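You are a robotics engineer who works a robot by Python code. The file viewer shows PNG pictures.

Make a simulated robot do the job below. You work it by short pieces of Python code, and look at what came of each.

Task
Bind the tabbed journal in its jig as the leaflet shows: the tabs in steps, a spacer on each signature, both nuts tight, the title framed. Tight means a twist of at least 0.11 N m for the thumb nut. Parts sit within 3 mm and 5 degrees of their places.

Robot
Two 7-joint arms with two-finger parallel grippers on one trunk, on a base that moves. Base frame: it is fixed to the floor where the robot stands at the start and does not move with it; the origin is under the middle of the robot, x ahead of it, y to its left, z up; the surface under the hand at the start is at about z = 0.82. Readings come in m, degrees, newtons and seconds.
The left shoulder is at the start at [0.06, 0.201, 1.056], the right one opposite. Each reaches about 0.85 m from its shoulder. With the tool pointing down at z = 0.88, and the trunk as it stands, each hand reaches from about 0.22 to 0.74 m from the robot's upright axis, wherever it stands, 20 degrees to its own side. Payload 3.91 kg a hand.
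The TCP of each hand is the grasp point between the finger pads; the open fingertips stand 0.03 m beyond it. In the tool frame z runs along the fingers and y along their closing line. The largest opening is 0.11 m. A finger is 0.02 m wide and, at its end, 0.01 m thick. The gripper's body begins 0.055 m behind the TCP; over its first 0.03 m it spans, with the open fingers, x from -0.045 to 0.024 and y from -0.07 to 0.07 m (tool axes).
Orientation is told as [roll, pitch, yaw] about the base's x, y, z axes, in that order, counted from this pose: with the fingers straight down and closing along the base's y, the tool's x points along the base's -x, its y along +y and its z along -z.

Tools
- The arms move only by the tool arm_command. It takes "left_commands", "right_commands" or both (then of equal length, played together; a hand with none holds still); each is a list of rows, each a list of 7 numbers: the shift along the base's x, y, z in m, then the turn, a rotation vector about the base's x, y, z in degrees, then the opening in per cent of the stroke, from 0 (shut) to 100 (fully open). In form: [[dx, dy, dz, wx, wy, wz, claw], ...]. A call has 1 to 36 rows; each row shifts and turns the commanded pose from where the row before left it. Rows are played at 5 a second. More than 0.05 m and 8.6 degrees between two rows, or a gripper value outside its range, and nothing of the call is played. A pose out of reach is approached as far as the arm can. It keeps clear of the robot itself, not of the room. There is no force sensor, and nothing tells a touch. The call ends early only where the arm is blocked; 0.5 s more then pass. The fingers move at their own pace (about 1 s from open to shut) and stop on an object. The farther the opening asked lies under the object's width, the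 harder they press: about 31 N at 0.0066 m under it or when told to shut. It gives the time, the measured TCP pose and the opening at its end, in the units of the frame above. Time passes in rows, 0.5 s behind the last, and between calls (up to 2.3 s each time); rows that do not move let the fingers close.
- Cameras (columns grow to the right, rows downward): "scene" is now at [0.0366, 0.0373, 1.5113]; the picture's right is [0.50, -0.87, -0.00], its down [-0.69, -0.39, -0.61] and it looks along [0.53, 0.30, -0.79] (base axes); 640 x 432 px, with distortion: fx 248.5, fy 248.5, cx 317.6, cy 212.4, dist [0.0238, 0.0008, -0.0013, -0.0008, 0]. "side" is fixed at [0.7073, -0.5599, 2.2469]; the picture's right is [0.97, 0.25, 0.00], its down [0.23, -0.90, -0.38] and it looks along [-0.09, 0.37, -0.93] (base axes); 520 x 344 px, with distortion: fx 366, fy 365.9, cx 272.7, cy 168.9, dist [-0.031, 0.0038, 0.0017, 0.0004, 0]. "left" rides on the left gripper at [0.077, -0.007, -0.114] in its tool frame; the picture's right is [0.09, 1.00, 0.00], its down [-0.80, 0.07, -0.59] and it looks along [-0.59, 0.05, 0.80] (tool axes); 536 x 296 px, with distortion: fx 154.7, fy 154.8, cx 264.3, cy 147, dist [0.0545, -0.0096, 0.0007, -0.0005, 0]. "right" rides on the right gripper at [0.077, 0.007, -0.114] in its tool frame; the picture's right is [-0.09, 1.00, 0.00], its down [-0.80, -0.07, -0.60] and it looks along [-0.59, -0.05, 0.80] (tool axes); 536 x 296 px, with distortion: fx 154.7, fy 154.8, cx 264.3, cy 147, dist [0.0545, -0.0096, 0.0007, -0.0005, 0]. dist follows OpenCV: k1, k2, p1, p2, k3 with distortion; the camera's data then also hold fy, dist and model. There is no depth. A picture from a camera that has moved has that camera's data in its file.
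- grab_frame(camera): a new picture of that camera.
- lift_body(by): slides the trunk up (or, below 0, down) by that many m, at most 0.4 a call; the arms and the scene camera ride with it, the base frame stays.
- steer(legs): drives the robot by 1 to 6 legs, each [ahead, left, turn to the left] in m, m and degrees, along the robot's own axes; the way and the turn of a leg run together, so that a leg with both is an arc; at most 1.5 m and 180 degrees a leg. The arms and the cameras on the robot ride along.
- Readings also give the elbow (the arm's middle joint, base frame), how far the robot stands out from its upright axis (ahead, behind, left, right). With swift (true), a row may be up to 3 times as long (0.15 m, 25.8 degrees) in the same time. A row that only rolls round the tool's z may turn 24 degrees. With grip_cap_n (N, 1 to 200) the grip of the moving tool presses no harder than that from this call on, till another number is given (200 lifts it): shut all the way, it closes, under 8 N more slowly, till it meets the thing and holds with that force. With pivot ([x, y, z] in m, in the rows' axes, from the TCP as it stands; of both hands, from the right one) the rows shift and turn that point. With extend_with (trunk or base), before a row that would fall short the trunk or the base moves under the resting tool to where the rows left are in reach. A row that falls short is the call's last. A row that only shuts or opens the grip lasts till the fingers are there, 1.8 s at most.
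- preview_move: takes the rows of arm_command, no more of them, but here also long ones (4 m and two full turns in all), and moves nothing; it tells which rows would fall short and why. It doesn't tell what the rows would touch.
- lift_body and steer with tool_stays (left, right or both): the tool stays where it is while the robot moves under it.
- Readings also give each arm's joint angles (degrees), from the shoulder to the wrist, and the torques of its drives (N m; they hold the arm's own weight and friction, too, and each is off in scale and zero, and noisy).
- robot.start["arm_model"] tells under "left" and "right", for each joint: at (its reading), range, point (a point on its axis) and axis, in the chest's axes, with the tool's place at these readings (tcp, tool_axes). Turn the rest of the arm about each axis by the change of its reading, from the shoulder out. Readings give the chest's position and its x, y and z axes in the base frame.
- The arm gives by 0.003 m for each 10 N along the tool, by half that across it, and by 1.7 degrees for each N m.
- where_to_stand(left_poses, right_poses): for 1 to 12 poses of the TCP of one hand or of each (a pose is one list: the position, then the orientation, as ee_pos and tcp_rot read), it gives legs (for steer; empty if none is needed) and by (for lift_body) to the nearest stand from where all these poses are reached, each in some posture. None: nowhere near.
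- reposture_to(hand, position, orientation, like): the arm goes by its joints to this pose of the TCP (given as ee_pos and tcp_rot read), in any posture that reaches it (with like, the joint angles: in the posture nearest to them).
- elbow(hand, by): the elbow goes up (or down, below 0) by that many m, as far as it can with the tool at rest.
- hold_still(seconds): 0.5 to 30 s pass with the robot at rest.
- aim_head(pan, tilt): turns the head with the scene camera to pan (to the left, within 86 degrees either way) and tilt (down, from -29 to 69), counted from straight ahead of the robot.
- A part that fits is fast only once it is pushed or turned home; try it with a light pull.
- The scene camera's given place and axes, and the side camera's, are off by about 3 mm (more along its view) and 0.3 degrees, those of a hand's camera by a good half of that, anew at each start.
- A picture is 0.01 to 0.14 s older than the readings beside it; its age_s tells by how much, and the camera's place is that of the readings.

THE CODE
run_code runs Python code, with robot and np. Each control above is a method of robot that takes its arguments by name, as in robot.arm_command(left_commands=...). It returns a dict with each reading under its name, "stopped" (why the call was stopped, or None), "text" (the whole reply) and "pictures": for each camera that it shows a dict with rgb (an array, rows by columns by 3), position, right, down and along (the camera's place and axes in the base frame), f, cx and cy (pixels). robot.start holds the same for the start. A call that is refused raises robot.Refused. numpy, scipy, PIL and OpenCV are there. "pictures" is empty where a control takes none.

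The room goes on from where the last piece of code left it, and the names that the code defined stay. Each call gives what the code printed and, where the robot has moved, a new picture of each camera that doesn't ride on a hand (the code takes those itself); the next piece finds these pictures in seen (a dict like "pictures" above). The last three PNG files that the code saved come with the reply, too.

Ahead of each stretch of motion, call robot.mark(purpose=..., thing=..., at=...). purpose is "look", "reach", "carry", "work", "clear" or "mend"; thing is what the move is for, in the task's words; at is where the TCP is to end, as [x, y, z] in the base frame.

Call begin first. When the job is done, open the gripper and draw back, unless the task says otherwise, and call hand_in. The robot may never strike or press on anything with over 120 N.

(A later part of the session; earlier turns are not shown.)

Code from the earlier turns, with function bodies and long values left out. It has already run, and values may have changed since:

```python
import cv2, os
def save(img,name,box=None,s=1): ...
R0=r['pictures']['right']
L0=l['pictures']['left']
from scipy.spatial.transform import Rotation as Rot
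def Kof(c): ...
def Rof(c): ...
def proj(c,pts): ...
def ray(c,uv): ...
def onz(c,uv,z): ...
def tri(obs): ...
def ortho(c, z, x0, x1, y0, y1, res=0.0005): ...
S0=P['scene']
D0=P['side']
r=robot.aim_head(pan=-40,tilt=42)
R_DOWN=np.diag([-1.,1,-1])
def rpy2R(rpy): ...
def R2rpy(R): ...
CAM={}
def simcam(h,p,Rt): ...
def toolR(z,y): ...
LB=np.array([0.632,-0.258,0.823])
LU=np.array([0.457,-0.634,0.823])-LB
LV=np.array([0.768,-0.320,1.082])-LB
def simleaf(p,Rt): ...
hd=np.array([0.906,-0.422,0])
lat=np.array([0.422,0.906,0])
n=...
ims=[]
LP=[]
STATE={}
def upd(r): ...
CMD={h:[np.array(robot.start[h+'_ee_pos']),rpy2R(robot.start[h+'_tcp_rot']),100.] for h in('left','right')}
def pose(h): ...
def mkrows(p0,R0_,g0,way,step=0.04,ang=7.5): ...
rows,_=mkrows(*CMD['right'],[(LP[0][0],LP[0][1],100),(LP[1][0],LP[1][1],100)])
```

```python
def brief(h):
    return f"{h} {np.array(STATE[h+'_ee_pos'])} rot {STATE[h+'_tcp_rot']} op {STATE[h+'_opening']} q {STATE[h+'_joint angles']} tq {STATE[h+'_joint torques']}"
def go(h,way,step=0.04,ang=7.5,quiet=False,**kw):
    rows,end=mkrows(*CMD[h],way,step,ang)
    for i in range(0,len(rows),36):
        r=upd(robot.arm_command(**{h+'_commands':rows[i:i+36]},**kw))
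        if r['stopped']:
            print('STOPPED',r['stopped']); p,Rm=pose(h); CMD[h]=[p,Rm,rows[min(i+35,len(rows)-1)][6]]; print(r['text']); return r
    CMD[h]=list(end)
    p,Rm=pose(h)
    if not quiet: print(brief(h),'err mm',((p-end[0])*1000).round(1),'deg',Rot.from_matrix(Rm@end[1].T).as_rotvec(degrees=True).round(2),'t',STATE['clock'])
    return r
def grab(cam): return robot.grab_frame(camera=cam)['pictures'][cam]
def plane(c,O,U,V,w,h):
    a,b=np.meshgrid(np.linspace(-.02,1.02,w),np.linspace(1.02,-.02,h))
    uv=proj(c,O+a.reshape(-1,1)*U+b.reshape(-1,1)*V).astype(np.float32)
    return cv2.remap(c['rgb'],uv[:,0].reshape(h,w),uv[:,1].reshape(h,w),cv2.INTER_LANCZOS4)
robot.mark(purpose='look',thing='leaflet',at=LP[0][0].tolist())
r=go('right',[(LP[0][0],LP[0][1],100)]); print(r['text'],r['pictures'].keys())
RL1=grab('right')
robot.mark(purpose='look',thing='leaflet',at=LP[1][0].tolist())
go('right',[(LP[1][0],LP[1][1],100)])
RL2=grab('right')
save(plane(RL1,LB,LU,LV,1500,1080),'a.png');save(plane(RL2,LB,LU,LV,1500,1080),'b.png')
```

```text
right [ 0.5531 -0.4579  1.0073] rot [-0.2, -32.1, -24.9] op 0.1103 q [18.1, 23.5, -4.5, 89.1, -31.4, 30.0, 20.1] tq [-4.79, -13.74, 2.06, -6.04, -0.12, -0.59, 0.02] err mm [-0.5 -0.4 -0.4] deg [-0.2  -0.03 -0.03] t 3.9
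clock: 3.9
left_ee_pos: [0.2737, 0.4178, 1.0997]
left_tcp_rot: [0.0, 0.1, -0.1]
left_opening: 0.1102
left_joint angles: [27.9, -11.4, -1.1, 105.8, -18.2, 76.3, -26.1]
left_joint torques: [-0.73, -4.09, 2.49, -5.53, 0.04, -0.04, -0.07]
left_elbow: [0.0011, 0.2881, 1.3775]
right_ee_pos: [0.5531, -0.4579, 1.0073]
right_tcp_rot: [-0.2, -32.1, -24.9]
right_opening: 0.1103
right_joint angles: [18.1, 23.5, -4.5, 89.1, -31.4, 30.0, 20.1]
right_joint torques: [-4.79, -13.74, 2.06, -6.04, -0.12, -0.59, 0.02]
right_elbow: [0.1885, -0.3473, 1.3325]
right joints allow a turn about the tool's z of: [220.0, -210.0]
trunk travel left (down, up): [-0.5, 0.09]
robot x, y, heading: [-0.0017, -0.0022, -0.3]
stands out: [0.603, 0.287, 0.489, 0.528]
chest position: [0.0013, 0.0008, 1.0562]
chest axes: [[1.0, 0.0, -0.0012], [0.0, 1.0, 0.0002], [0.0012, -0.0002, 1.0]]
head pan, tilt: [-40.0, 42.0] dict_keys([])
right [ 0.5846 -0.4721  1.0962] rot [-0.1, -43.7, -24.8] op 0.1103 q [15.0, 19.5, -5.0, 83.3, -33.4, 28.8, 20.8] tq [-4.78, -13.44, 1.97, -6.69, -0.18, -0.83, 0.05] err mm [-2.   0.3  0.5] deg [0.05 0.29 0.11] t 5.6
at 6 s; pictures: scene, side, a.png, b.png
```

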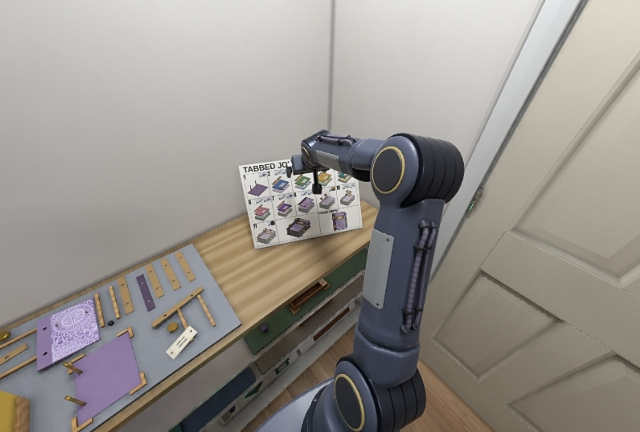

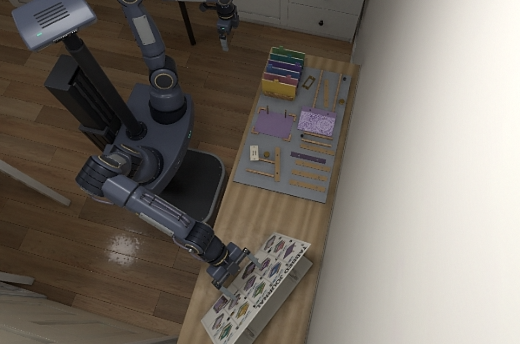

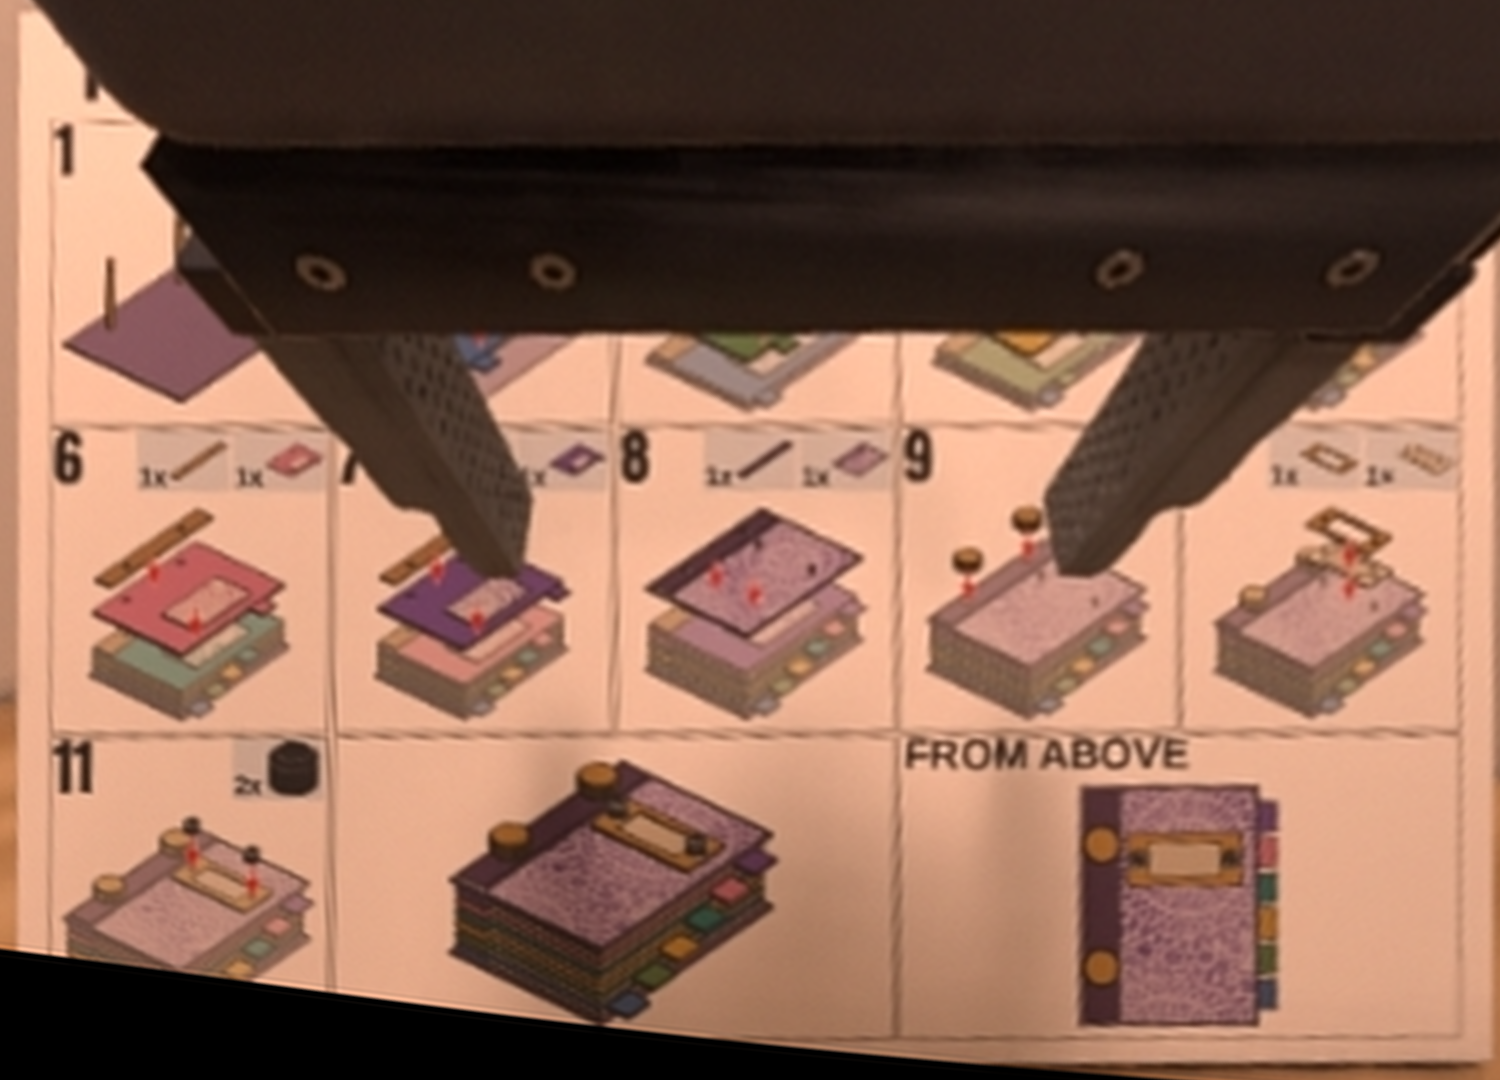

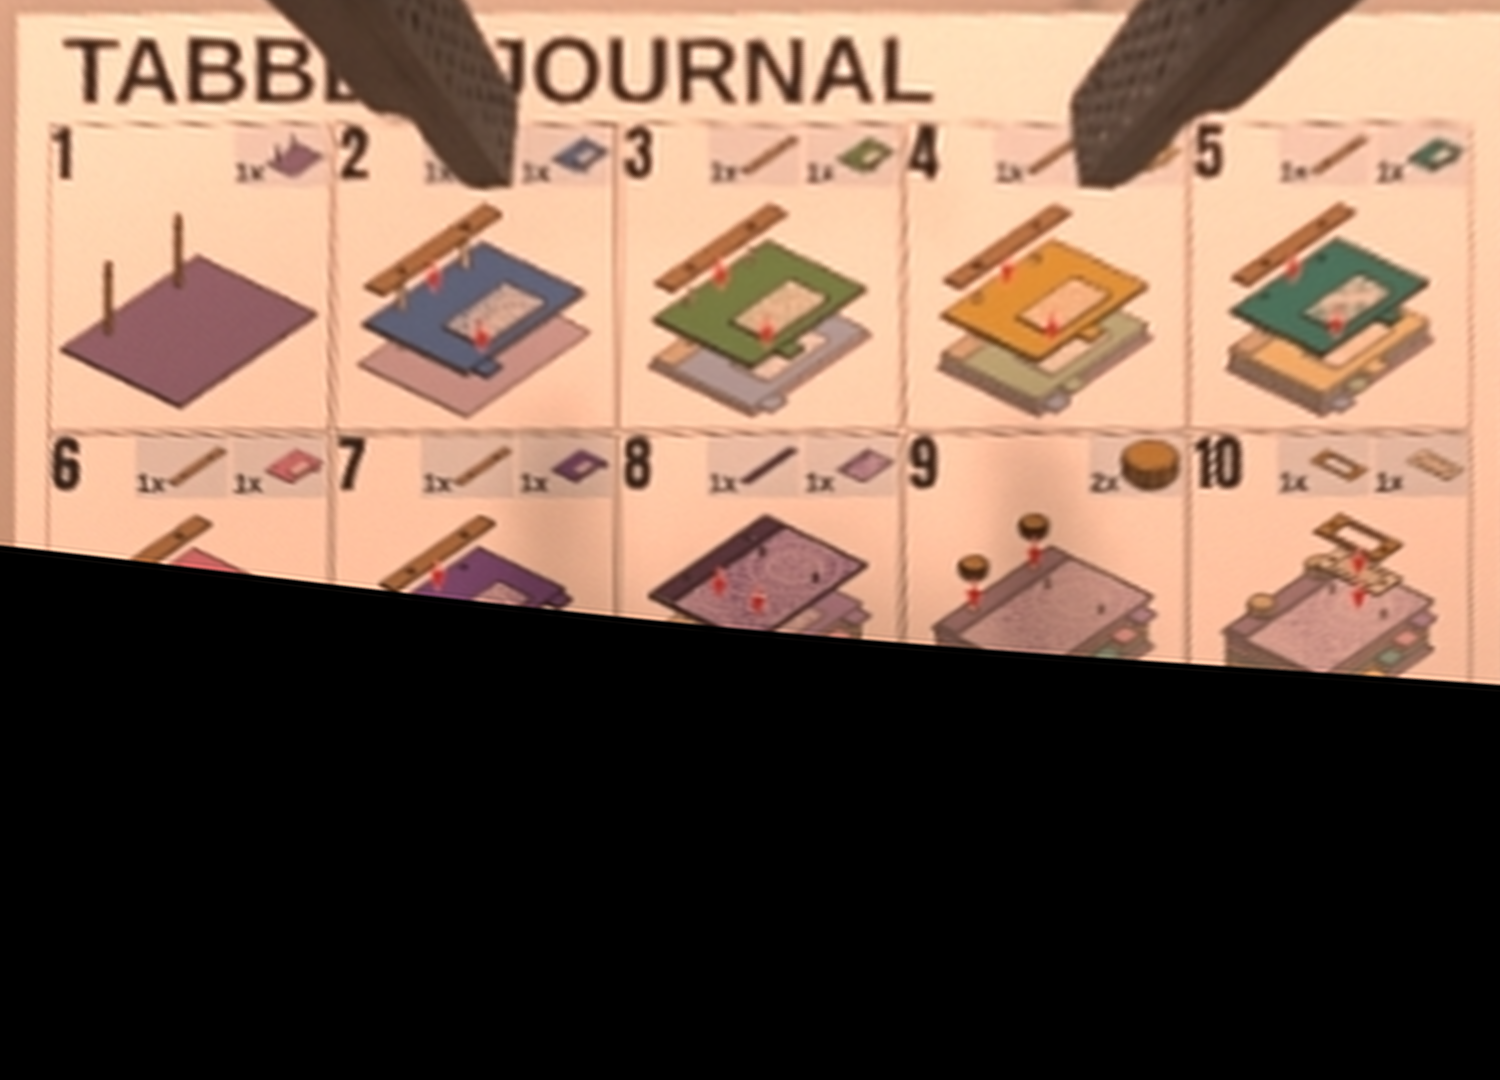

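```python
S2=seen['scene'];D2=seen['side']
def s5(u,v): return (230+u/5-0.4,120+v/5-0.4)
def d7(u,v): return (230+u/7-0.43,35+v/7-0.43)
def t2(name,a,b): print(name,tri([(S0,s5(*a)),(D0,d7(*b))]))
t2('yel top near',(311,403),(224,312))
t2('yel top far',(434,260),(465,362))
t2('green top far',(215,174),(525,130))
t2('post near tip',(490,458),(263,493))
t2('post near base',(488,517),(265,553))
t2('post far base',(543,437),(388,580))
t2('cover near left',(497,337),(503,500))
t2('cover near right',(636,399),(470,657))
t2('cover far right',(712,266),(717,706))
t2('cover far left',(585,211),(745,545))
t2('back nr',(603,620),(168,672))
t2('back fr',(698,456),(410,727))
t2('nut L',(516,181),(781,465))
t2('nut R',(795,578),(257,836))
t2('cap L',(379,143),(801,305))
t2('cap R',(687,385),(504,705))
t2('table far left',(318,85),(912,212))
print(onz(S0,[s5(0,410),s5(940,870),s5(1200,385),s5(800,255)],0.82))
save(S0,'a.png',(180,270,480,432),4)
save(D2,'b.png',(90,50,260,240),6)
```

```text
yel top near (array([0.4232, 0.3497, 0.9376]), [0.0021, 0.0021])
yel top far (array([0.5745, 0.3519, 0.9326]), [0.0039, 0.0039])
green top far (array([0.5725, 0.5322, 0.9341]), [0.0047, 0.0047])
post near tip (array([0.4714, 0.2527, 0.8948]), [0.0048, 0.0048])
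post near base (array([0.4725, 0.2515, 0.828 ]), [0.0036, 0.0036])
post far base (array([0.5532, 0.2512, 0.8279]), [0.0042, 0.0042])
cover near left (array([0.612 , 0.32  , 0.8399]), [0.0039, 0.0039])
cover near right (array([0.616 , 0.2083, 0.8307]), [0.0046, 0.0046])
cover far right (array([0.7724, 0.2132, 0.8302]), [0.0046, 0.0046])
cover far left (array([0.7677, 0.3233, 0.8428]), [0.0046, 0.0046])
back nr (array([0.436 , 0.1501, 0.8332]), [0.0044, 0.0044])
back fr (array([0.5905, 0.1503, 0.8304]), [0.0057, 0.0057])
nut L (array([0.7798, 0.392 , 0.8365]), [0.0045, 0.0045])
nut R (array([0.5197, 0.0544, 0.8397]), [0.0026, 0.0026])
cap L (array([0.771 , 0.521 , 0.8319]), [0.0052, 0.0052])
cap R (array([0.6443, 0.1804, 0.8327]), [0.0038, 0.0038])
table far left (array([0.8321, 0.6262, 0.8167]), [0.0068, 0.0068])
[[ 0.384   0.6023  0.82  ]
 [ 0.3884 -0.0835  0.82  ]
 [ 0.8373 -0.1461  0.82  ]
 [ 0.8265  0.1548  0.82  ]]
at 6 s; pictures: a.png, b.png
```

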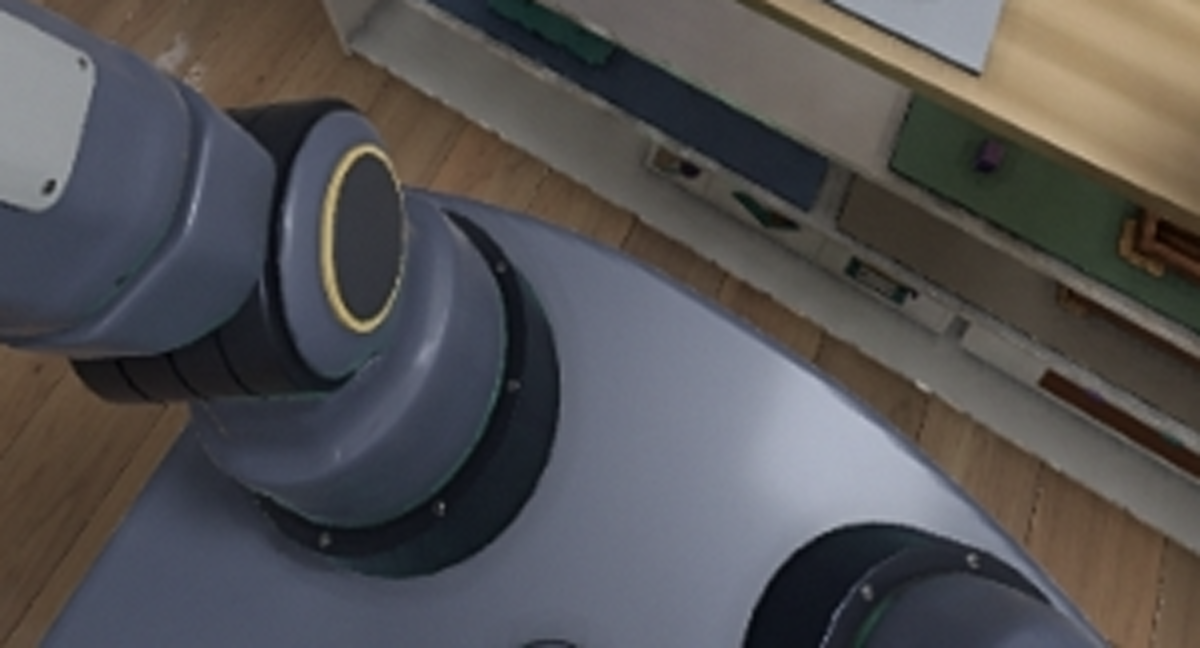

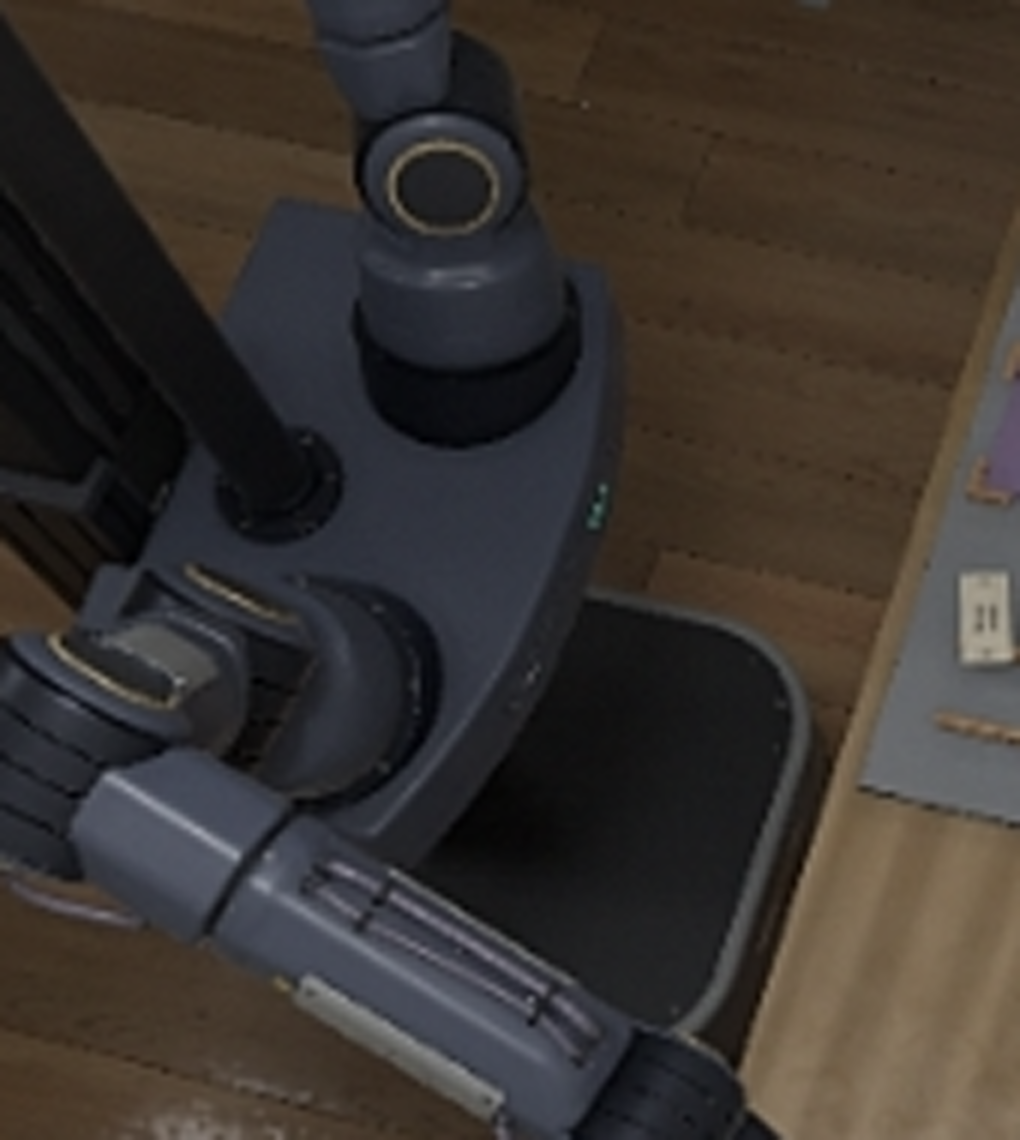

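```python
def d6(u,v): return (90+u/6-0.42,50+v/6-0.42)
for z in (0.15,0.25,0.3): print(z,onz(D2,[d6(600,590),d6(770,645),d6(810,740),d6(740,960),d6(690,1035)],z))
print(onz(L0,[(310/2.5,0),(380/2.5,70/2.5),(540/2.5,85/2.5),(585/2.5,20/2.5)],0.25))
for z in (0.85,0.9): print(z,onz(D2,[d6(605,270),d6(590,480),d6(375,835),d6(278,200)],z))
print(onz(S0,[(180+400/4,270+190/4),(180+750/4,270+320/4),(180+1000/4,270+530/4)],0.89))
AM=robot.start['arm_model']
def fk(h,q,full=False):
    m=AM[h]; Rm=np.eye(3); t=np.zeros(3); pts=[];axs=[]
    for i in range(7):
        a=np.array(m['axis'][i]);a=a/np.linalg.norm(a); p=np.array(m['point'][i])
        pts.append(Rm@p+t);axs.append(Rm@a)
        Ri=Rot.from_rotvec(a*np.radians(q[i]-m['at'][i])).as_matrix()
        t=Rm@(p-Ri@p)+t; Rm=Rm@Ri
    p=Rm@np.array(m['tcp'])+t; Rt=Rm@np.array(m['tool_axes']).T
    return (p,Rt,np.array(pts),np.array(axs)) if full else (p,Rt)
p,Rt=fk('right',STATE['right_joint angles']); print(p+STATE['chest position'],R2rpy(Rt),STATE['right_ee_pos'],STATE['right_tcp_rot'])
def ik(h,p,Rt,q0,it=100):
    q=np.array(q0,float); rg=np.array(AM[h]['range'])
    for _ in range(it):
        pp,RR,pts,axs=fk(h,q,True)
        e=np.r_[p-pp,0.2*Rot.from_matrix(Rt@RR.T).as_rotvec()]
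        if np.linalg.norm(e)<1e-4: break
        J=np.r_[np.cross(axs,pp-pts).T,0.2*axs.T]
        dq=J.T@np.linalg.solve(J@J.T+1e-4*np.eye(6),e); s=np.abs(dq).max()
        if s>0.2: dq*=0.2/s
        q=np.clip(q+np.degrees(dq),rg[:,0]+2,rg[:,1]-2)
    return q,np.linalg.norm(e)
def tochest(stand,p,Rt):
    x,y,hd_,dz=stand; Rz=Rot.from_euler('z',hd_,degrees=True).as_matrix()
    return Rz.T@(np.array(p)-[x,y,1.056+dz]),Rz.T@Rt
def P6(p,Rt): return [float(x) for x in (*p,*R2rpy(Rt))]
RackUp=toolR([1,0,0],[0,-1,0]); print(RackUp)   # camera on top
Rx90=Rot.from_euler('x',90,degrees=True).as_matrix()
for nm,Rr in (('camup',RackUp),('camdown',toolR([1,0,0],[0,1,0]))):
    lp=[P6([0.425,0.35,0.89],Rr),P6([0.425,0.53,0.89],Rr),P6([0.37,0.53,0.89],Rr),P6([0.425,0.205,0.92],Rx90@Rr),P6([0.425,0.205,0.845],Rx90@Rr),P6([0.395,0.205,0.845],Rx90@Rr)]
    rp=[P6([0.72,-0.04,0.856],R_DOWN),P6([0.72,0.13,0.856],R_DOWN),P6([0.512,0.252,0.87],R_DOWN),P6([0.512,0.252,0.95],R_DOWN)]
    print(nm,robot.where_to_stand(left_poses=lp,right_poses=rp)['text'])
    print(nm,robot.where_to_stand(left_poses=lp)['text'])
```

```text
0.15 [[-0.0538  0.2794  0.15  ]
 [ 0.1404  0.2632  0.15  ]
 [ 0.2129  0.1714  0.15  ]
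 [ 0.2153 -0.0693  0.15  ]
 [ 0.1913 -0.1536  0.15  ]]
0.25 [[-0.0175  0.2394  0.25  ]
 [ 0.1675  0.224   0.25  ]
 [ 0.2365  0.1365  0.25  ]
 [ 0.2387 -0.0927  0.25  ]
 [ 0.2159 -0.173   0.25  ]]
0.3 [[ 0.0007  0.2194  0.3   ]
 [ 0.181   0.2044  0.3   ]
 [ 0.2483  0.1191  0.3   ]
 [ 0.2505 -0.1044  0.3   ]
 [ 0.2282 -0.1827  0.3   ]]
[[ 0.1625 -0.2098  0.25  ]
 [ 0.2483 -0.1246  0.25  ]
 [ 0.2379  0.1758  0.25  ]
 [ 0.1358  0.2676  0.25  ]]
0.85 [[ 0.1146  0.2528  0.85  ]
 [ 0.1639  0.0806  0.85  ]
 [ 0.1135 -0.2117  0.85  ]
 [-0.1511  0.2516  0.85  ]]
0.9 [[ 0.1358  0.2237  0.9   ]
 [ 0.1834  0.0577  0.9   ]
 [ 0.1348 -0.2242  0.9   ]
 [-0.1203  0.2225  0.9   ]]
[[ 0.1344  0.196   0.89  ]
 [ 0.1742 -0.0106  0.89  ]
 [ 0.1516 -0.1514  0.89  ]]
[ 0.5832 -0.4723  1.0977] [ -0.2097 -43.8121 -24.8355] [0.5846, -0.4721, 1.0962] [-0.1, -43.7, -24.8]
[[-0.  0.  1.]
 [ 0. -1.  0.]
 [ 1.  0.  0.]]
code9:36: UserWarning: Gimbal lock detected. Setting third angle to zero since it is not possible to uniquely determine all angles.
  lp=[P6([0.425,0.35,0.89],Rr),P6([0.425,0.53,0.89],Rr),P6([0.37,0.53,0.89],Rr),P6([0.425,0.205,0.92],Rx90@Rr),P6([0.425,0.205,0.845],Rx90@Rr),P6([0.395,0.205,0.845],Rx90@Rr)]
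camup legs: [[0.075, 0.15, 0.0], [0.0, 0.0, 30.0]]
by: -0.1
camup legs: [[0.0, -0.075, 0.0]]
by: 0.0
camdown legs: [[0.075, 0.15, 0.0], [0.0, 0.0, 30.0]]
by: -0.1
camdown legs: [[0.0, -0.075, 0.0]]
by: 0.0
at 6 s; pictures: scene, side
```

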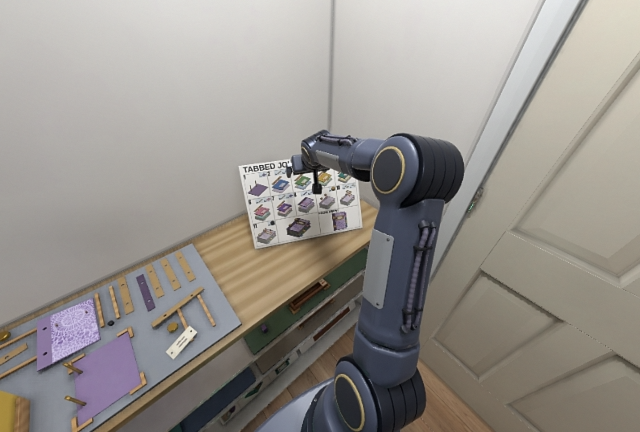

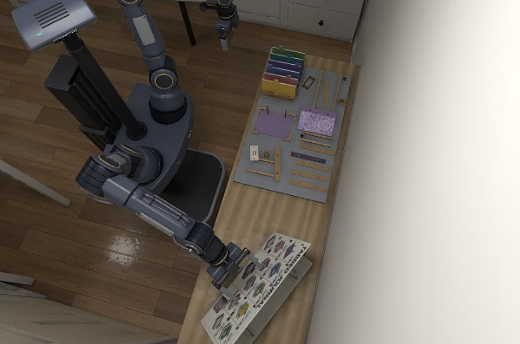

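```python
import warnings; warnings.filterwarnings('ignore')
RackDn=toolR([1,0,0],[0,1,0])
def equiv(stand,p,Rt):
    pc,Rc=tochest(stand,p,Rt); return pc+[0,0,1.056],Rc
def longrows(h,way):
    p0,R0_,g=CMD[h]; return mkrows(p0,R0_,g,[(p,Rt,g) for p,Rt in way],step=0.5,ang=60)[0]
for stand in [(0,0,45,0),(0.02,0.05,45,0),(0.02,0.03,35,0),(0.0,0.08,40,0),(0.02,0.05,45,-0.1)]:
  for nm,Rr in (('dn',RackDn),('up',RackUp)):
    way=[([0.36,0.45,0.95],Rr),([0.425,0.45,0.89],Rr),([0.425,0.53,0.89],Rr),([0.425,0.53,1.02],Rr),([0.425,0.205,1.02],Rx90@Rr),([0.425,0.205,0.845],Rx90@Rr),([0.39,0.205,0.845],Rx90@Rr),([0.37,0.35,0.89],Rr)]
    q=STATE['left_joint angles']; out=[]
    pp,RR=CMD['left'][:2]; pp=pp-[0,0,1.056]
    for p,Rt in way:
        pc,Rc=tochest(stand,p,Rt)
        rv=Rot.from_matrix(Rc@RR.T).as_rotvec()
        for s in np.linspace(.1,1,10): q,e=ik('left',pp+(pc-pp)*s,Rot.from_rotvec(rv*s).as_matrix()@RR,q)
        pp,RR=pc,Rc; out.append((q.round(0),round(e,4)))
    print(stand,nm,robot.preview_move(left_commands=longrows('left',[equiv(stand,*w) for w in way]))['text'])
    for i in (2,5,6): print('   ',out[i])
  way=[([0.6,0.05,1.0],R_DOWN),([0.72,-0.04,0.856],R_DOWN),([0.72,0.13,0.856],R_DOWN),([0.512,0.252,0.95],R_DOWN),([0.512,0.252,0.86],R_DOWN)]
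  print('  right',robot.preview_move(right_commands=longrows('right',[equiv(stand,*w) for w in way]))['text'])
```

```text
(0, 0, 45, 0) dn every row is in reach
    (array([  -4.,   72.,  -20.,   79.,  129.,   70., -158.]), np.float64(0.0))
    (array([-111.,  116.,  -60.,  120.,  162.,   65., -170.]), np.float64(0.1893))
    (array([-117.,  116.,  -53.,  129.,  162.,   71., -170.]), np.float64(0.2269))
(0, 0, 45, 0) up every row is in reach
    (array([ 23.,  72.,  22.,  79., 105.,  46.,   7.]), np.float64(0.0))
    (array([  15.,  100.,   38.,  108.,  142.,   64., -153.]), np.float64(0.0))
    (array([  18.,   99.,   35.,  114.,  140.,   68., -154.]), np.float64(0.0))
  right every row is in reach
(0.02, 0.05, 45, 0) dn left hand would fall short: row 6, 7, 8, 9, 10, 11 (row 6: joint 5, 7 at its end (1 is at the shoulder); short by 0.019 m and 5.0 degrees; another posture of the arm reaches the last pose; with extend_with the robot looks for a place from which the rows are in reach)
    (array([ -14.,   72.,  -30.,   92.,  139.,   80., -161.]), np.float64(0.0))
    (array([-127.,  116.,  -53.,  125.,  162.,   60., -170.]), np.float64(0.2076))
    (array([-127.,  116.,  -46.,  133.,  162.,   63., -170.]), np.float64(0.2373))
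(0.02, 0.05, 45, 0) up every row is in reach
    (array([ 23.,  70.,  21.,  92., 114.,  49.,  -5.]), np.float64(0.0))
    (array([  13.,  106.,   40.,  111.,  143.,   71., -161.]), np.float64(0.0))
    (array([  16.,  106.,   36.,  117.,  140.,   75., -162.]), np.float64(0.0))
  right every row is in reach
(0.02, 0.03, 35, 0) dn left hand would fall short: row 7, 8, 9, 10, 11 (row 7: joint 1, 2 at its end (1 is at the shoulder); short by 0.153 m and 42.0 degrees; another posture of the arm reaches the last pose; with extend_with the robot looks for a place from which the rows are in reach)
    (array([  -4.,   68.,  -34.,   96.,  137.,   86., -161.]), np.float64(0.0001))
    (array([-124.,  116.,  -49.,  134.,  162.,   66., -170.]), np.float64(0.2506))
    (array([-127.,  116.,  -40.,  142.,  162.,   70., -170.]), np.float64(0.2822))
(0.02, 0.03, 35, 0) up every row is in reach
    (array([ 31.,  62.,  14.,  96., 114.,  57.,  -2.]), np.float64(0.0))
    (array([  25.,  102.,   37.,  117.,  141.,   75., -161.]), np.float64(0.0))
    (array([  28.,  102.,   33.,  122.,  137.,   79., -162.]), np.float64(0.0))
  right every row is in reach
(0.0, 0.08, 40, 0) dn left hand would fall short: row 6, 7, 8, 9, 10, 11 (row 6: joint 5, 7 at its end (1 is at the shoulder); short by 0.042 m and 12.0 degrees; another posture of the arm reaches the last pose; with extend_with the robot looks for a place from which the rows are in reach)
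    (array([ -16.,   72.,  -33.,   97.,  145.,   84., -162.]), np.float64(0.0))
    (array([-127.,  116.,  -56.,  122.,  162.,   52., -170.]), np.float64(0.1865))
    (array([-127.,  116.,  -48.,  129.,  162.,   55., -170.]), np.float64(0.2131))
(0.0, 0.08, 40, 0) up every row is in reach
    (array([ 24.,  68.,  20.,  97., 121.,  53., -12.]), np.float64(0.0))
    (array([  10.,  107.,   40.,  109.,  146.,   77., -161.]), np.float64(0.0))
    (array([  12.,  107.,   37.,  115.,  144.,   81., -162.]), np.float64(0.0))
  right every row is in reach
(0.02, 0.05, 45, -0.1) dn left hand would fall short: row 7, 8, 9, 10, 11 (row 7: the arm would meet the robot's body; short by 0.085 m and 24.0 degrees; another posture of the arm reaches the last pose; with extend_with the robot looks for a place from which the rows are in reach)
    (array([ -13.,   55.,  -22.,   98.,  131.,   68., -160.]), np.float64(0.0))
    (array([-118.,  116.,  -69.,  127.,  162.,   61., -170.]), np.float64(0.1298))
    (array([-124.,  116.,  -64.,  134.,  162.,   65., -170.]), np.float64(0.1536))
(0.02, 0.05, 45, -0.1) up every row is in reach
    (array([ 16.,  54.,  18.,  98., 119.,  47.,   3.]), np.float64(0.0))
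    (array([-94.,  93., -50., 129., 162.,  78., -42.]), np.float64(0.1813))
    (array([   2.,   86.,   41.,  127.,  161.,   82., -156.]), np.float64(0.0))
  right every row is in reach
at 6 s; pictures: scene, side
```

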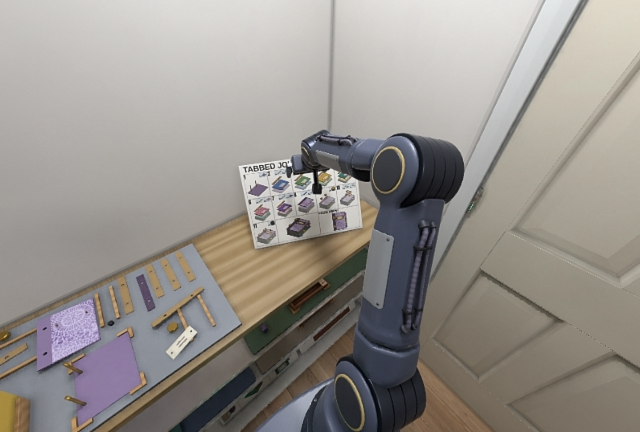

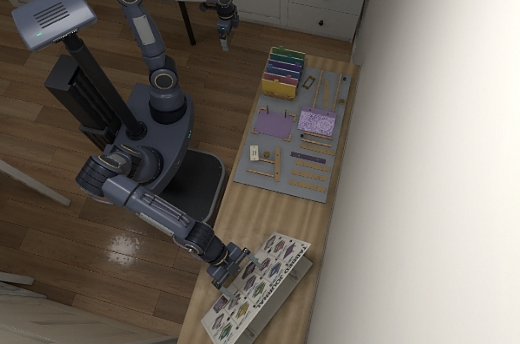

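```python
def Rz(a): return Rot.from_euler('z',a,degrees=True).as_matrix()
def Ry(a): return Rot.from_euler('y',a,degrees=True).as_matrix()
def Rx(a): return Rot.from_euler('x',a,degrees=True).as_matrix()
def sync():
    for h in('left','right'):
        p,Rm=pose(h); CMD[h][0]=p; CMD[h][1]=Rm
robot.mark(purpose='reach',thing='spacer',at=[0.57,0.06,1.02])
go('right',[(Rz(-45)@[0.57,0.06,1.02],Rz(-45)@R_DOWN,100)])
r=upd(robot.steer(legs=[[0,0,45]])); print(r['text'])
sync()
r=upd(robot.aim_head(pan=-20,tilt=52))
S3=grab('scene');R1=grab('right'); print(r['text'])
save(R1,'a.png',s=2.5)
```

```text
right [ 0.4442 -0.3589  1.02  ] rot [0.0, -0.1, -45.2] op 0.1103 q [8.6, 17.3, -6.0, 93.3, -19.5, 65.6, 38.4] tq [-3.52, -10.63, 2.16, -6.22, 0.13, 0.12, -0.05] err mm [-1.3  1.7  0. ] deg [-0.07 -0.07 -0.2 ] t 7.6
clock: 10.0
left_ee_pos: [-0.1063, 0.4898, 1.0984]
left_tcp_rot: [-0.1, 0.1, 45.5]
left_opening: 0.1102
left_joint angles: [27.9, -11.4, -1.1, 105.8, -18.2, 76.3, -26.1]
left_joint torques: [-0.74, -3.84, 2.84, -5.51, -0.04, -0.02, -0.03]
left_elbow: [-0.2044, 0.2029, 1.377]
right_ee_pos: [0.5686, 0.0627, 1.0196]
right_tcp_rot: [-0.2, -0.1, 0.3]
right_opening: 0.1103
right_joint angles: [8.6, 17.4, -6.0, 93.2, -19.6, 65.6, 38.4]
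right_joint torques: [-3.46, -11.72, 2.0, -5.67, 0.1, -0.04, -0.03]
right_elbow: [0.3462, -0.1176, 1.3534]
trunk travel left (down, up): [-0.5, 0.09]
robot x, y, heading: [0.0017, 0.0019, 45.5]
stands out: [0.501, 0.287, 0.489, 0.417]
chest position: [0.0008, 0.0005, 1.056]
chest axes: [[0.7021, 0.712, -0.0011], [-0.712, 0.7021, -0.0001], [0.0007, 0.0009, 1.0]]
head pan, tilt: [-40.0, 42.0]
clock: 11.2
left_ee_pos: [-0.1055, 0.4896, 1.0978]
left_tcp_rot: [0.0, 0.1, 45.3]
left_opening: 0.1102
left_joint angles: [27.9, -11.4, -1.1, 105.8, -18.2, 76.3, -26.1]
left_joint torques: [-0.62, -4.37, 2.52, -5.44, 0.02, -0.06, -0.08]
left_elbow: [-0.2006, 0.2009, 1.3776]
right_ee_pos: [0.5684, 0.0624, 1.0205]
right_tcp_rot: [-0.1, -0.1, 0.3]
right_opening: 0.1103
right_joint angles: [8.6, 17.4, -6.0, 93.2, -19.5, 65.6, 38.3]
right_joint torques: [-4.0, -11.03, 2.11, -6.04, 0.04, 0.04, 0.01]
right_elbow: [0.3436, -0.116, 1.3547]
trunk travel left (down, up): [-0.5, 0.09]
robot x, y, heading: [0.0017, 0.0019, 45.4]
stands out: [0.501, 0.287, 0.489, 0.417]
chest position: [0.0009, 0.0004, 1.056]
chest axes: [[0.703, 0.7112, -0.0011], [-0.7112, 0.703, 0.0], [0.0008, 0.0008, 1.0]]
head pan, tilt: [-20.0, 51.9]
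at 11 s; pictures: scene, side, a.png
```

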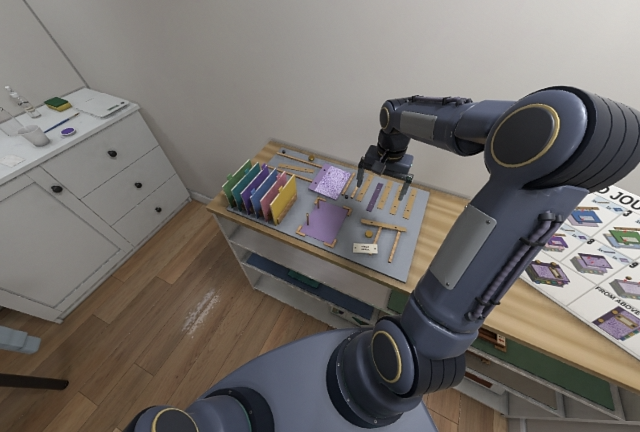

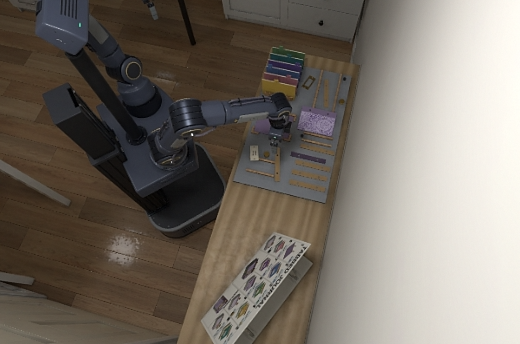

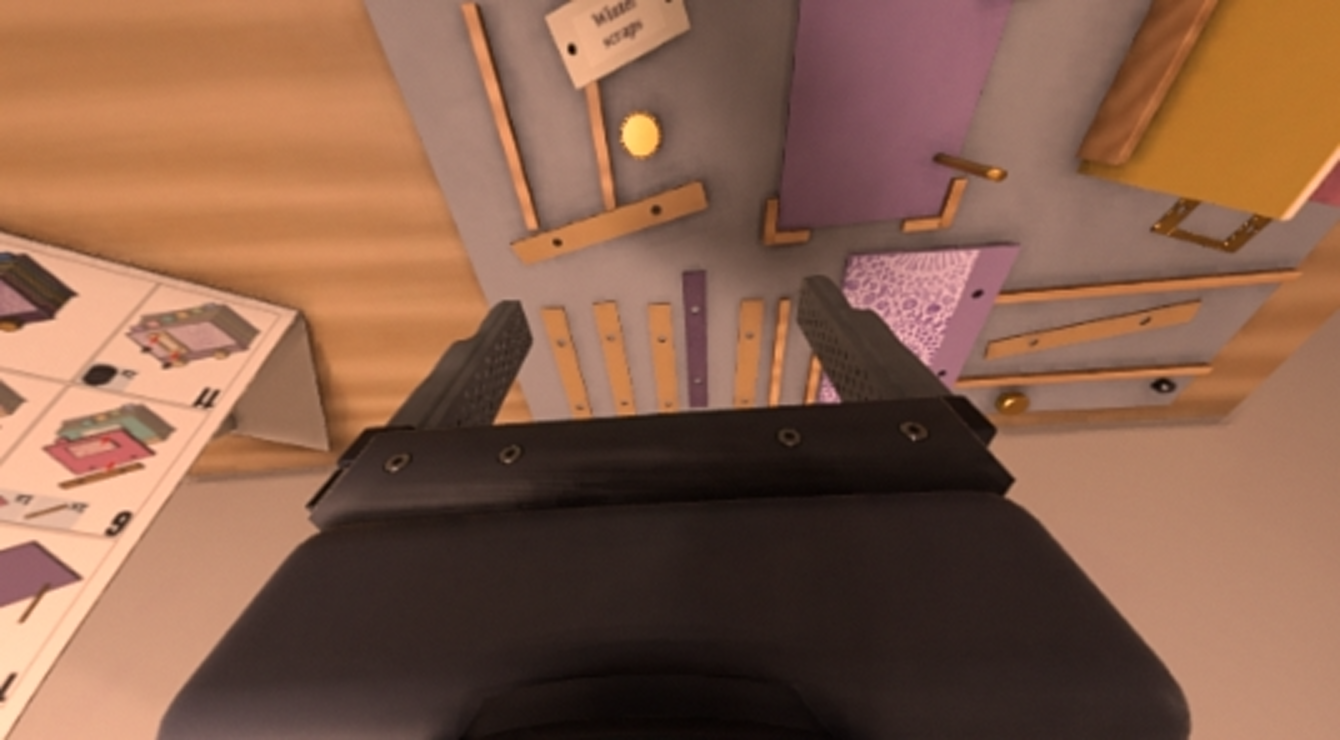

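```python
def orthog(c,z,x0,x1,y0,y1,res=0.0005,grid=0.02,marks=()):
    im=ortho(c,z,x0,x1,y0,y1,res).copy()
    for x in np.arange(np.ceil(x0/grid)*grid,x1,grid):
        v=int(round((x1-x)/res)); cv2.line(im,(0,v),(12,v),(0,255,255),1); cv2.putText(im,f'{x:.3f}',(14,v+4),0,0.4,(0,255,255),1)
        for y in np.arange(np.ceil(y0/grid)*grid,y1,grid):
            u=int(round((y1-y)/res)); cv2.circle(im,(u,v),1,(0,255,255),-1)
    for y in np.arange(np.ceil(y0/grid)*grid,y1,grid):
        u=int(round((y1-y)/res)); cv2.line(im,(u,0),(u,12),(0,255,255),1); cv2.putText(im,f'{y:.3f}',(u-18,24),0,0.35,(0,255,255),1)
    for m in marks: cv2.drawMarker(im,(int(round((y1-m[1])/res)),int(round((x1-m[0])/res))),(255,0,0),cv2.MARKER_CROSS,10,1)
    return im
save(orthog(R1,0.827,0.42,0.83,-0.1,0.56,0.00045),'a.png')
save(plane(RL1,LB+0.25*LU,LU*0.7,LV*0.32,1600,530),'b.png')
```

```text
at 11 s; pictures: a.png, b.png
```

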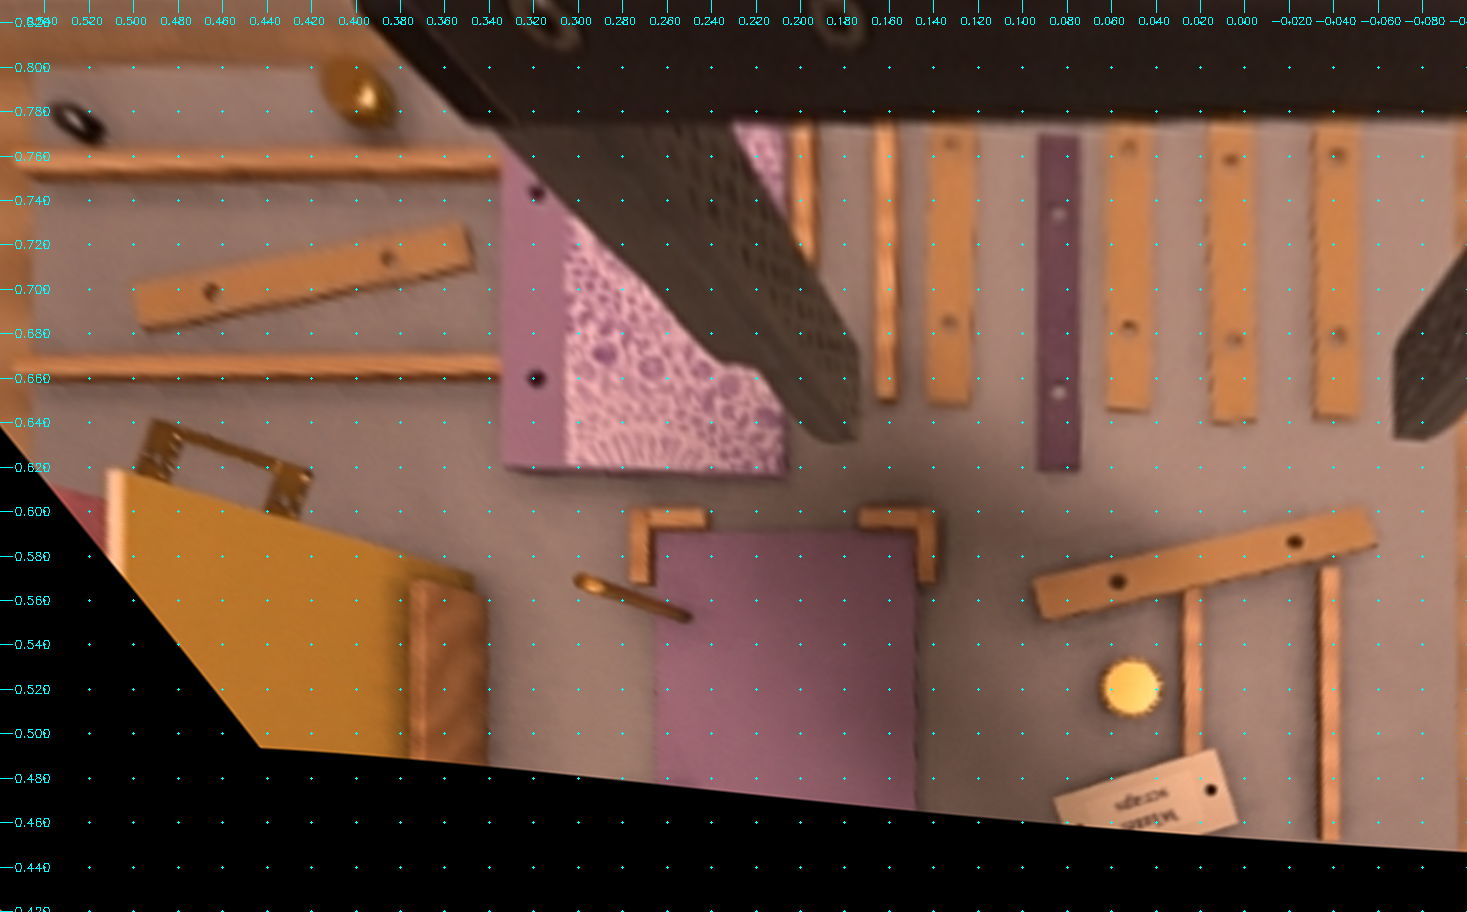

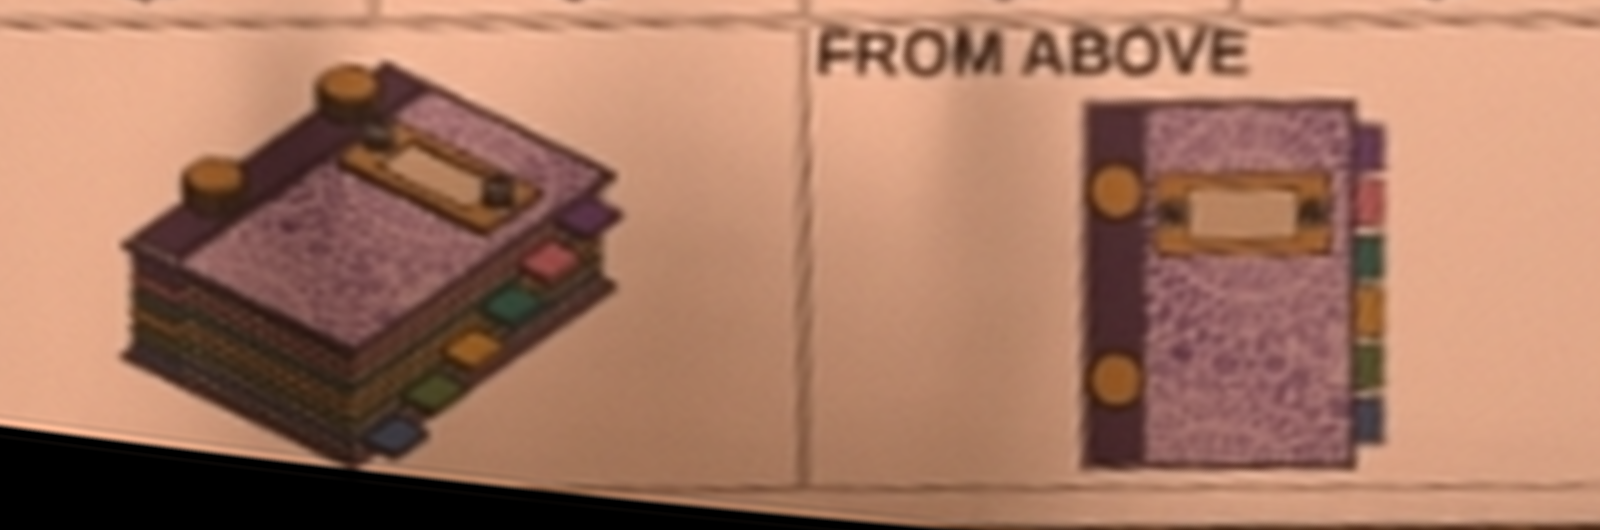

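```python
def go2(wl,wr,step=0.04,ang=7.5,pad='end',preview=False,**kw):
    rl,el=mkrows(*CMD['left'],wl,step,ang); rr,er=mkrows(*CMD['right'],wr,step,ang)
    N=max(len(rl),len(rr))
    def padr(rows,g0,g1):
        k=N-len(rows)
        return rows+[[0.]*6+[float(g1)]]*k if pad=='end' else [[0.]*6+[float(g0)]]*k+rows
    rl=padr(rl,CMD['left'][2],el[2]); rr=padr(rr,CMD['right'][2],er[2])
    if preview:
        print(N,robot.preview_move(left_commands=rl[:36],right_commands=rr[:36])['text']); return
    for i in range(0,N,36):
        r=upd(robot.arm_command(left_commands=rl[i:i+36],right_commands=rr[i:i+36],**kw))
        if r['stopped']:
            print('STOPPED',r['stopped']); sync(); CMD['left'][2]=rl[min(i+35,N-1)][6]; CMD['right'][2]=rr[min(i+35,N-1)][6]; print(r['text']); return r
    CMD['left']=list(el);CMD['right']=list(er)
    for h,end in(('left',el),('right',er)):
        p,Rm=pose(h); print(brief(h),'err mm',((p-end[0])*1000).round(1),'deg',Rot.from_matrix(Rm@end[1].T).as_rotvec(degrees=True).round(2),'t',STATE['clock'])
    return r
sync()
wl=[([0.345,0.423,0.895],RackUp,20)]; wr=[([0.70,-0.041,0.92],R_DOWN,38,10)]
go2(wl,wr,preview=True)
q=STATE['left_joint angles']; stand=(0.0009,0.0004,45.35,0)
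p0,R0_=CMD['left'][:2]; rv=Rot.from_matrix(RackUp@R0_.T).as_rotvec()
for s in np.linspace(.1,1,10):
    pp=p0+(np.array(wl[0][0])-p0)*s; RR=Rot.from_rotvec(rv*s).as_matrix()@R0_
    q,e=ik('left',*tochest(stand,pp,RR),q); el=Rz(45.35)@fk('left',q,True)[2][3]+[0,0,1.056]
    print(q.round(0),round(e,4),pp,RR[:,2],el)
```

```text
20 every row is in reach
[ 28.  -4.   1. 104. -10.  79. -14.] 0.0001 [-0.0604  0.4829  1.0775] [ 0.0867 -0.1685 -0.9819] [-0.1915  0.2429  1.3767]
[ 27.   3.   1. 103.  -1.  79.  -5.] 0.0001 [-0.0154  0.4763  1.0572] [ 0.1996 -0.3118 -0.9289] [-0.1791  0.2802  1.3708]
[ 27.   9.   2. 102.   9.  77.   3.] 0.0001 [0.0297 0.4696 1.037 ] [ 0.3297 -0.4216 -0.8447] [-0.1663  0.3142  1.3612]
[ 28.  15.   2. 103.  20.  74.   9.] 0.0 [0.0747 0.463  1.0167] [ 0.4685 -0.4904 -0.7349] [-0.1537  0.3455  1.3483]
[ 28.  22.   3. 105.  32.  68.  12.] 0.0001 [0.1197 0.4563 0.9964] [ 0.6066 -0.5137 -0.6067] [-0.1414  0.3755  1.3316]
[ 29.  28.   6. 108.  45.  62.  12.] 0.0 [0.1648 0.4496 0.9761] [ 0.7349 -0.4901 -0.4688] [-0.1293  0.4056  1.3095]
[ 31.  36.  10. 110.  61.  56.   9.] 0.0 [0.2099 0.443  0.9558] [ 0.8449 -0.4209 -0.3302] [-0.1174  0.4368  1.2794]
[ 32.  45.  15. 112.  79.  50.   2.] 0.0 [0.2549 0.4363 0.9356] [ 0.9291 -0.3109 -0.2003] [-0.1047  0.4686  1.2376]
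[ 33.  56.  22. 112.  99.  48. -10.] 0.0 [0.2999 0.4297 0.9153] [ 0.982  -0.1674 -0.0877] [-0.0861  0.4962  1.1833]
[ 31.  67.  26. 109. 118.  52. -21.] 0.0 [0.345 0.423 0.895] [ 1. -0.  0.] [-0.0536  0.511   1.1241]
at 11 s; pictures: scene, side
```

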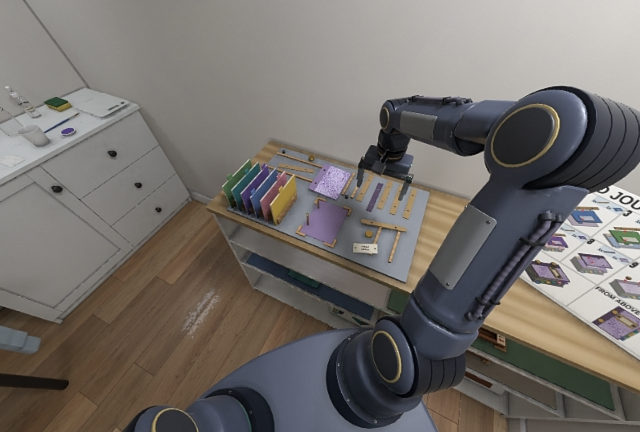

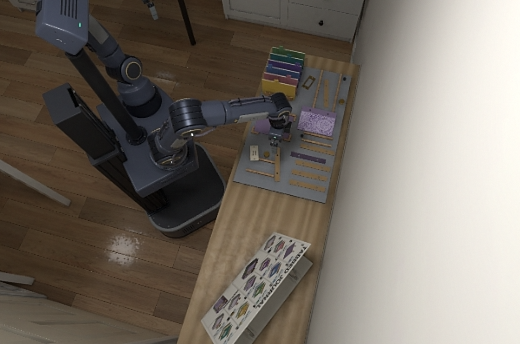

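```python
robot.mark(purpose='reach',thing='blue signature and spacer',at=[0.345,0.423,0.895])
r=go2(wl,wr)
L1=grab('left');R2=grab('right')
save(L1,'a.png',s=2.5);save(R2,'b.png',s=2.5)
print(STATE['left_elbow'])
```

```text
left [0.3445 0.4232 0.8964] rot [84.6, 89.9, -95.3] op 0.022 q [29.4, 65.8, 24.3, 110.4, 119.1, 53.9, -20.3] tq [-3.83, -12.36, 6.98, 0.14, -0.34, 0.83, -0.04] err mm [-0.5  0.2  1.4] deg [-0.1   0.01  0.1 ] t 16.3
right [ 0.7015 -0.0392  0.9202] rot [0.1, 0.2, 0.0] op 0.042 q [29.6, 35.5, -8.8, 73.2, -12.5, 60.2, 14.1] tq [-4.97, -16.52, 1.18, -5.62, -0.05, -0.03, 0.07] err mm [1.5 1.8 0.2] deg [ 0.1  0.2 -0. ] t 16.3
[-0.0476, 0.5067, 1.1328]
at 16 s; pictures: scene, side, a.png, b.png
```

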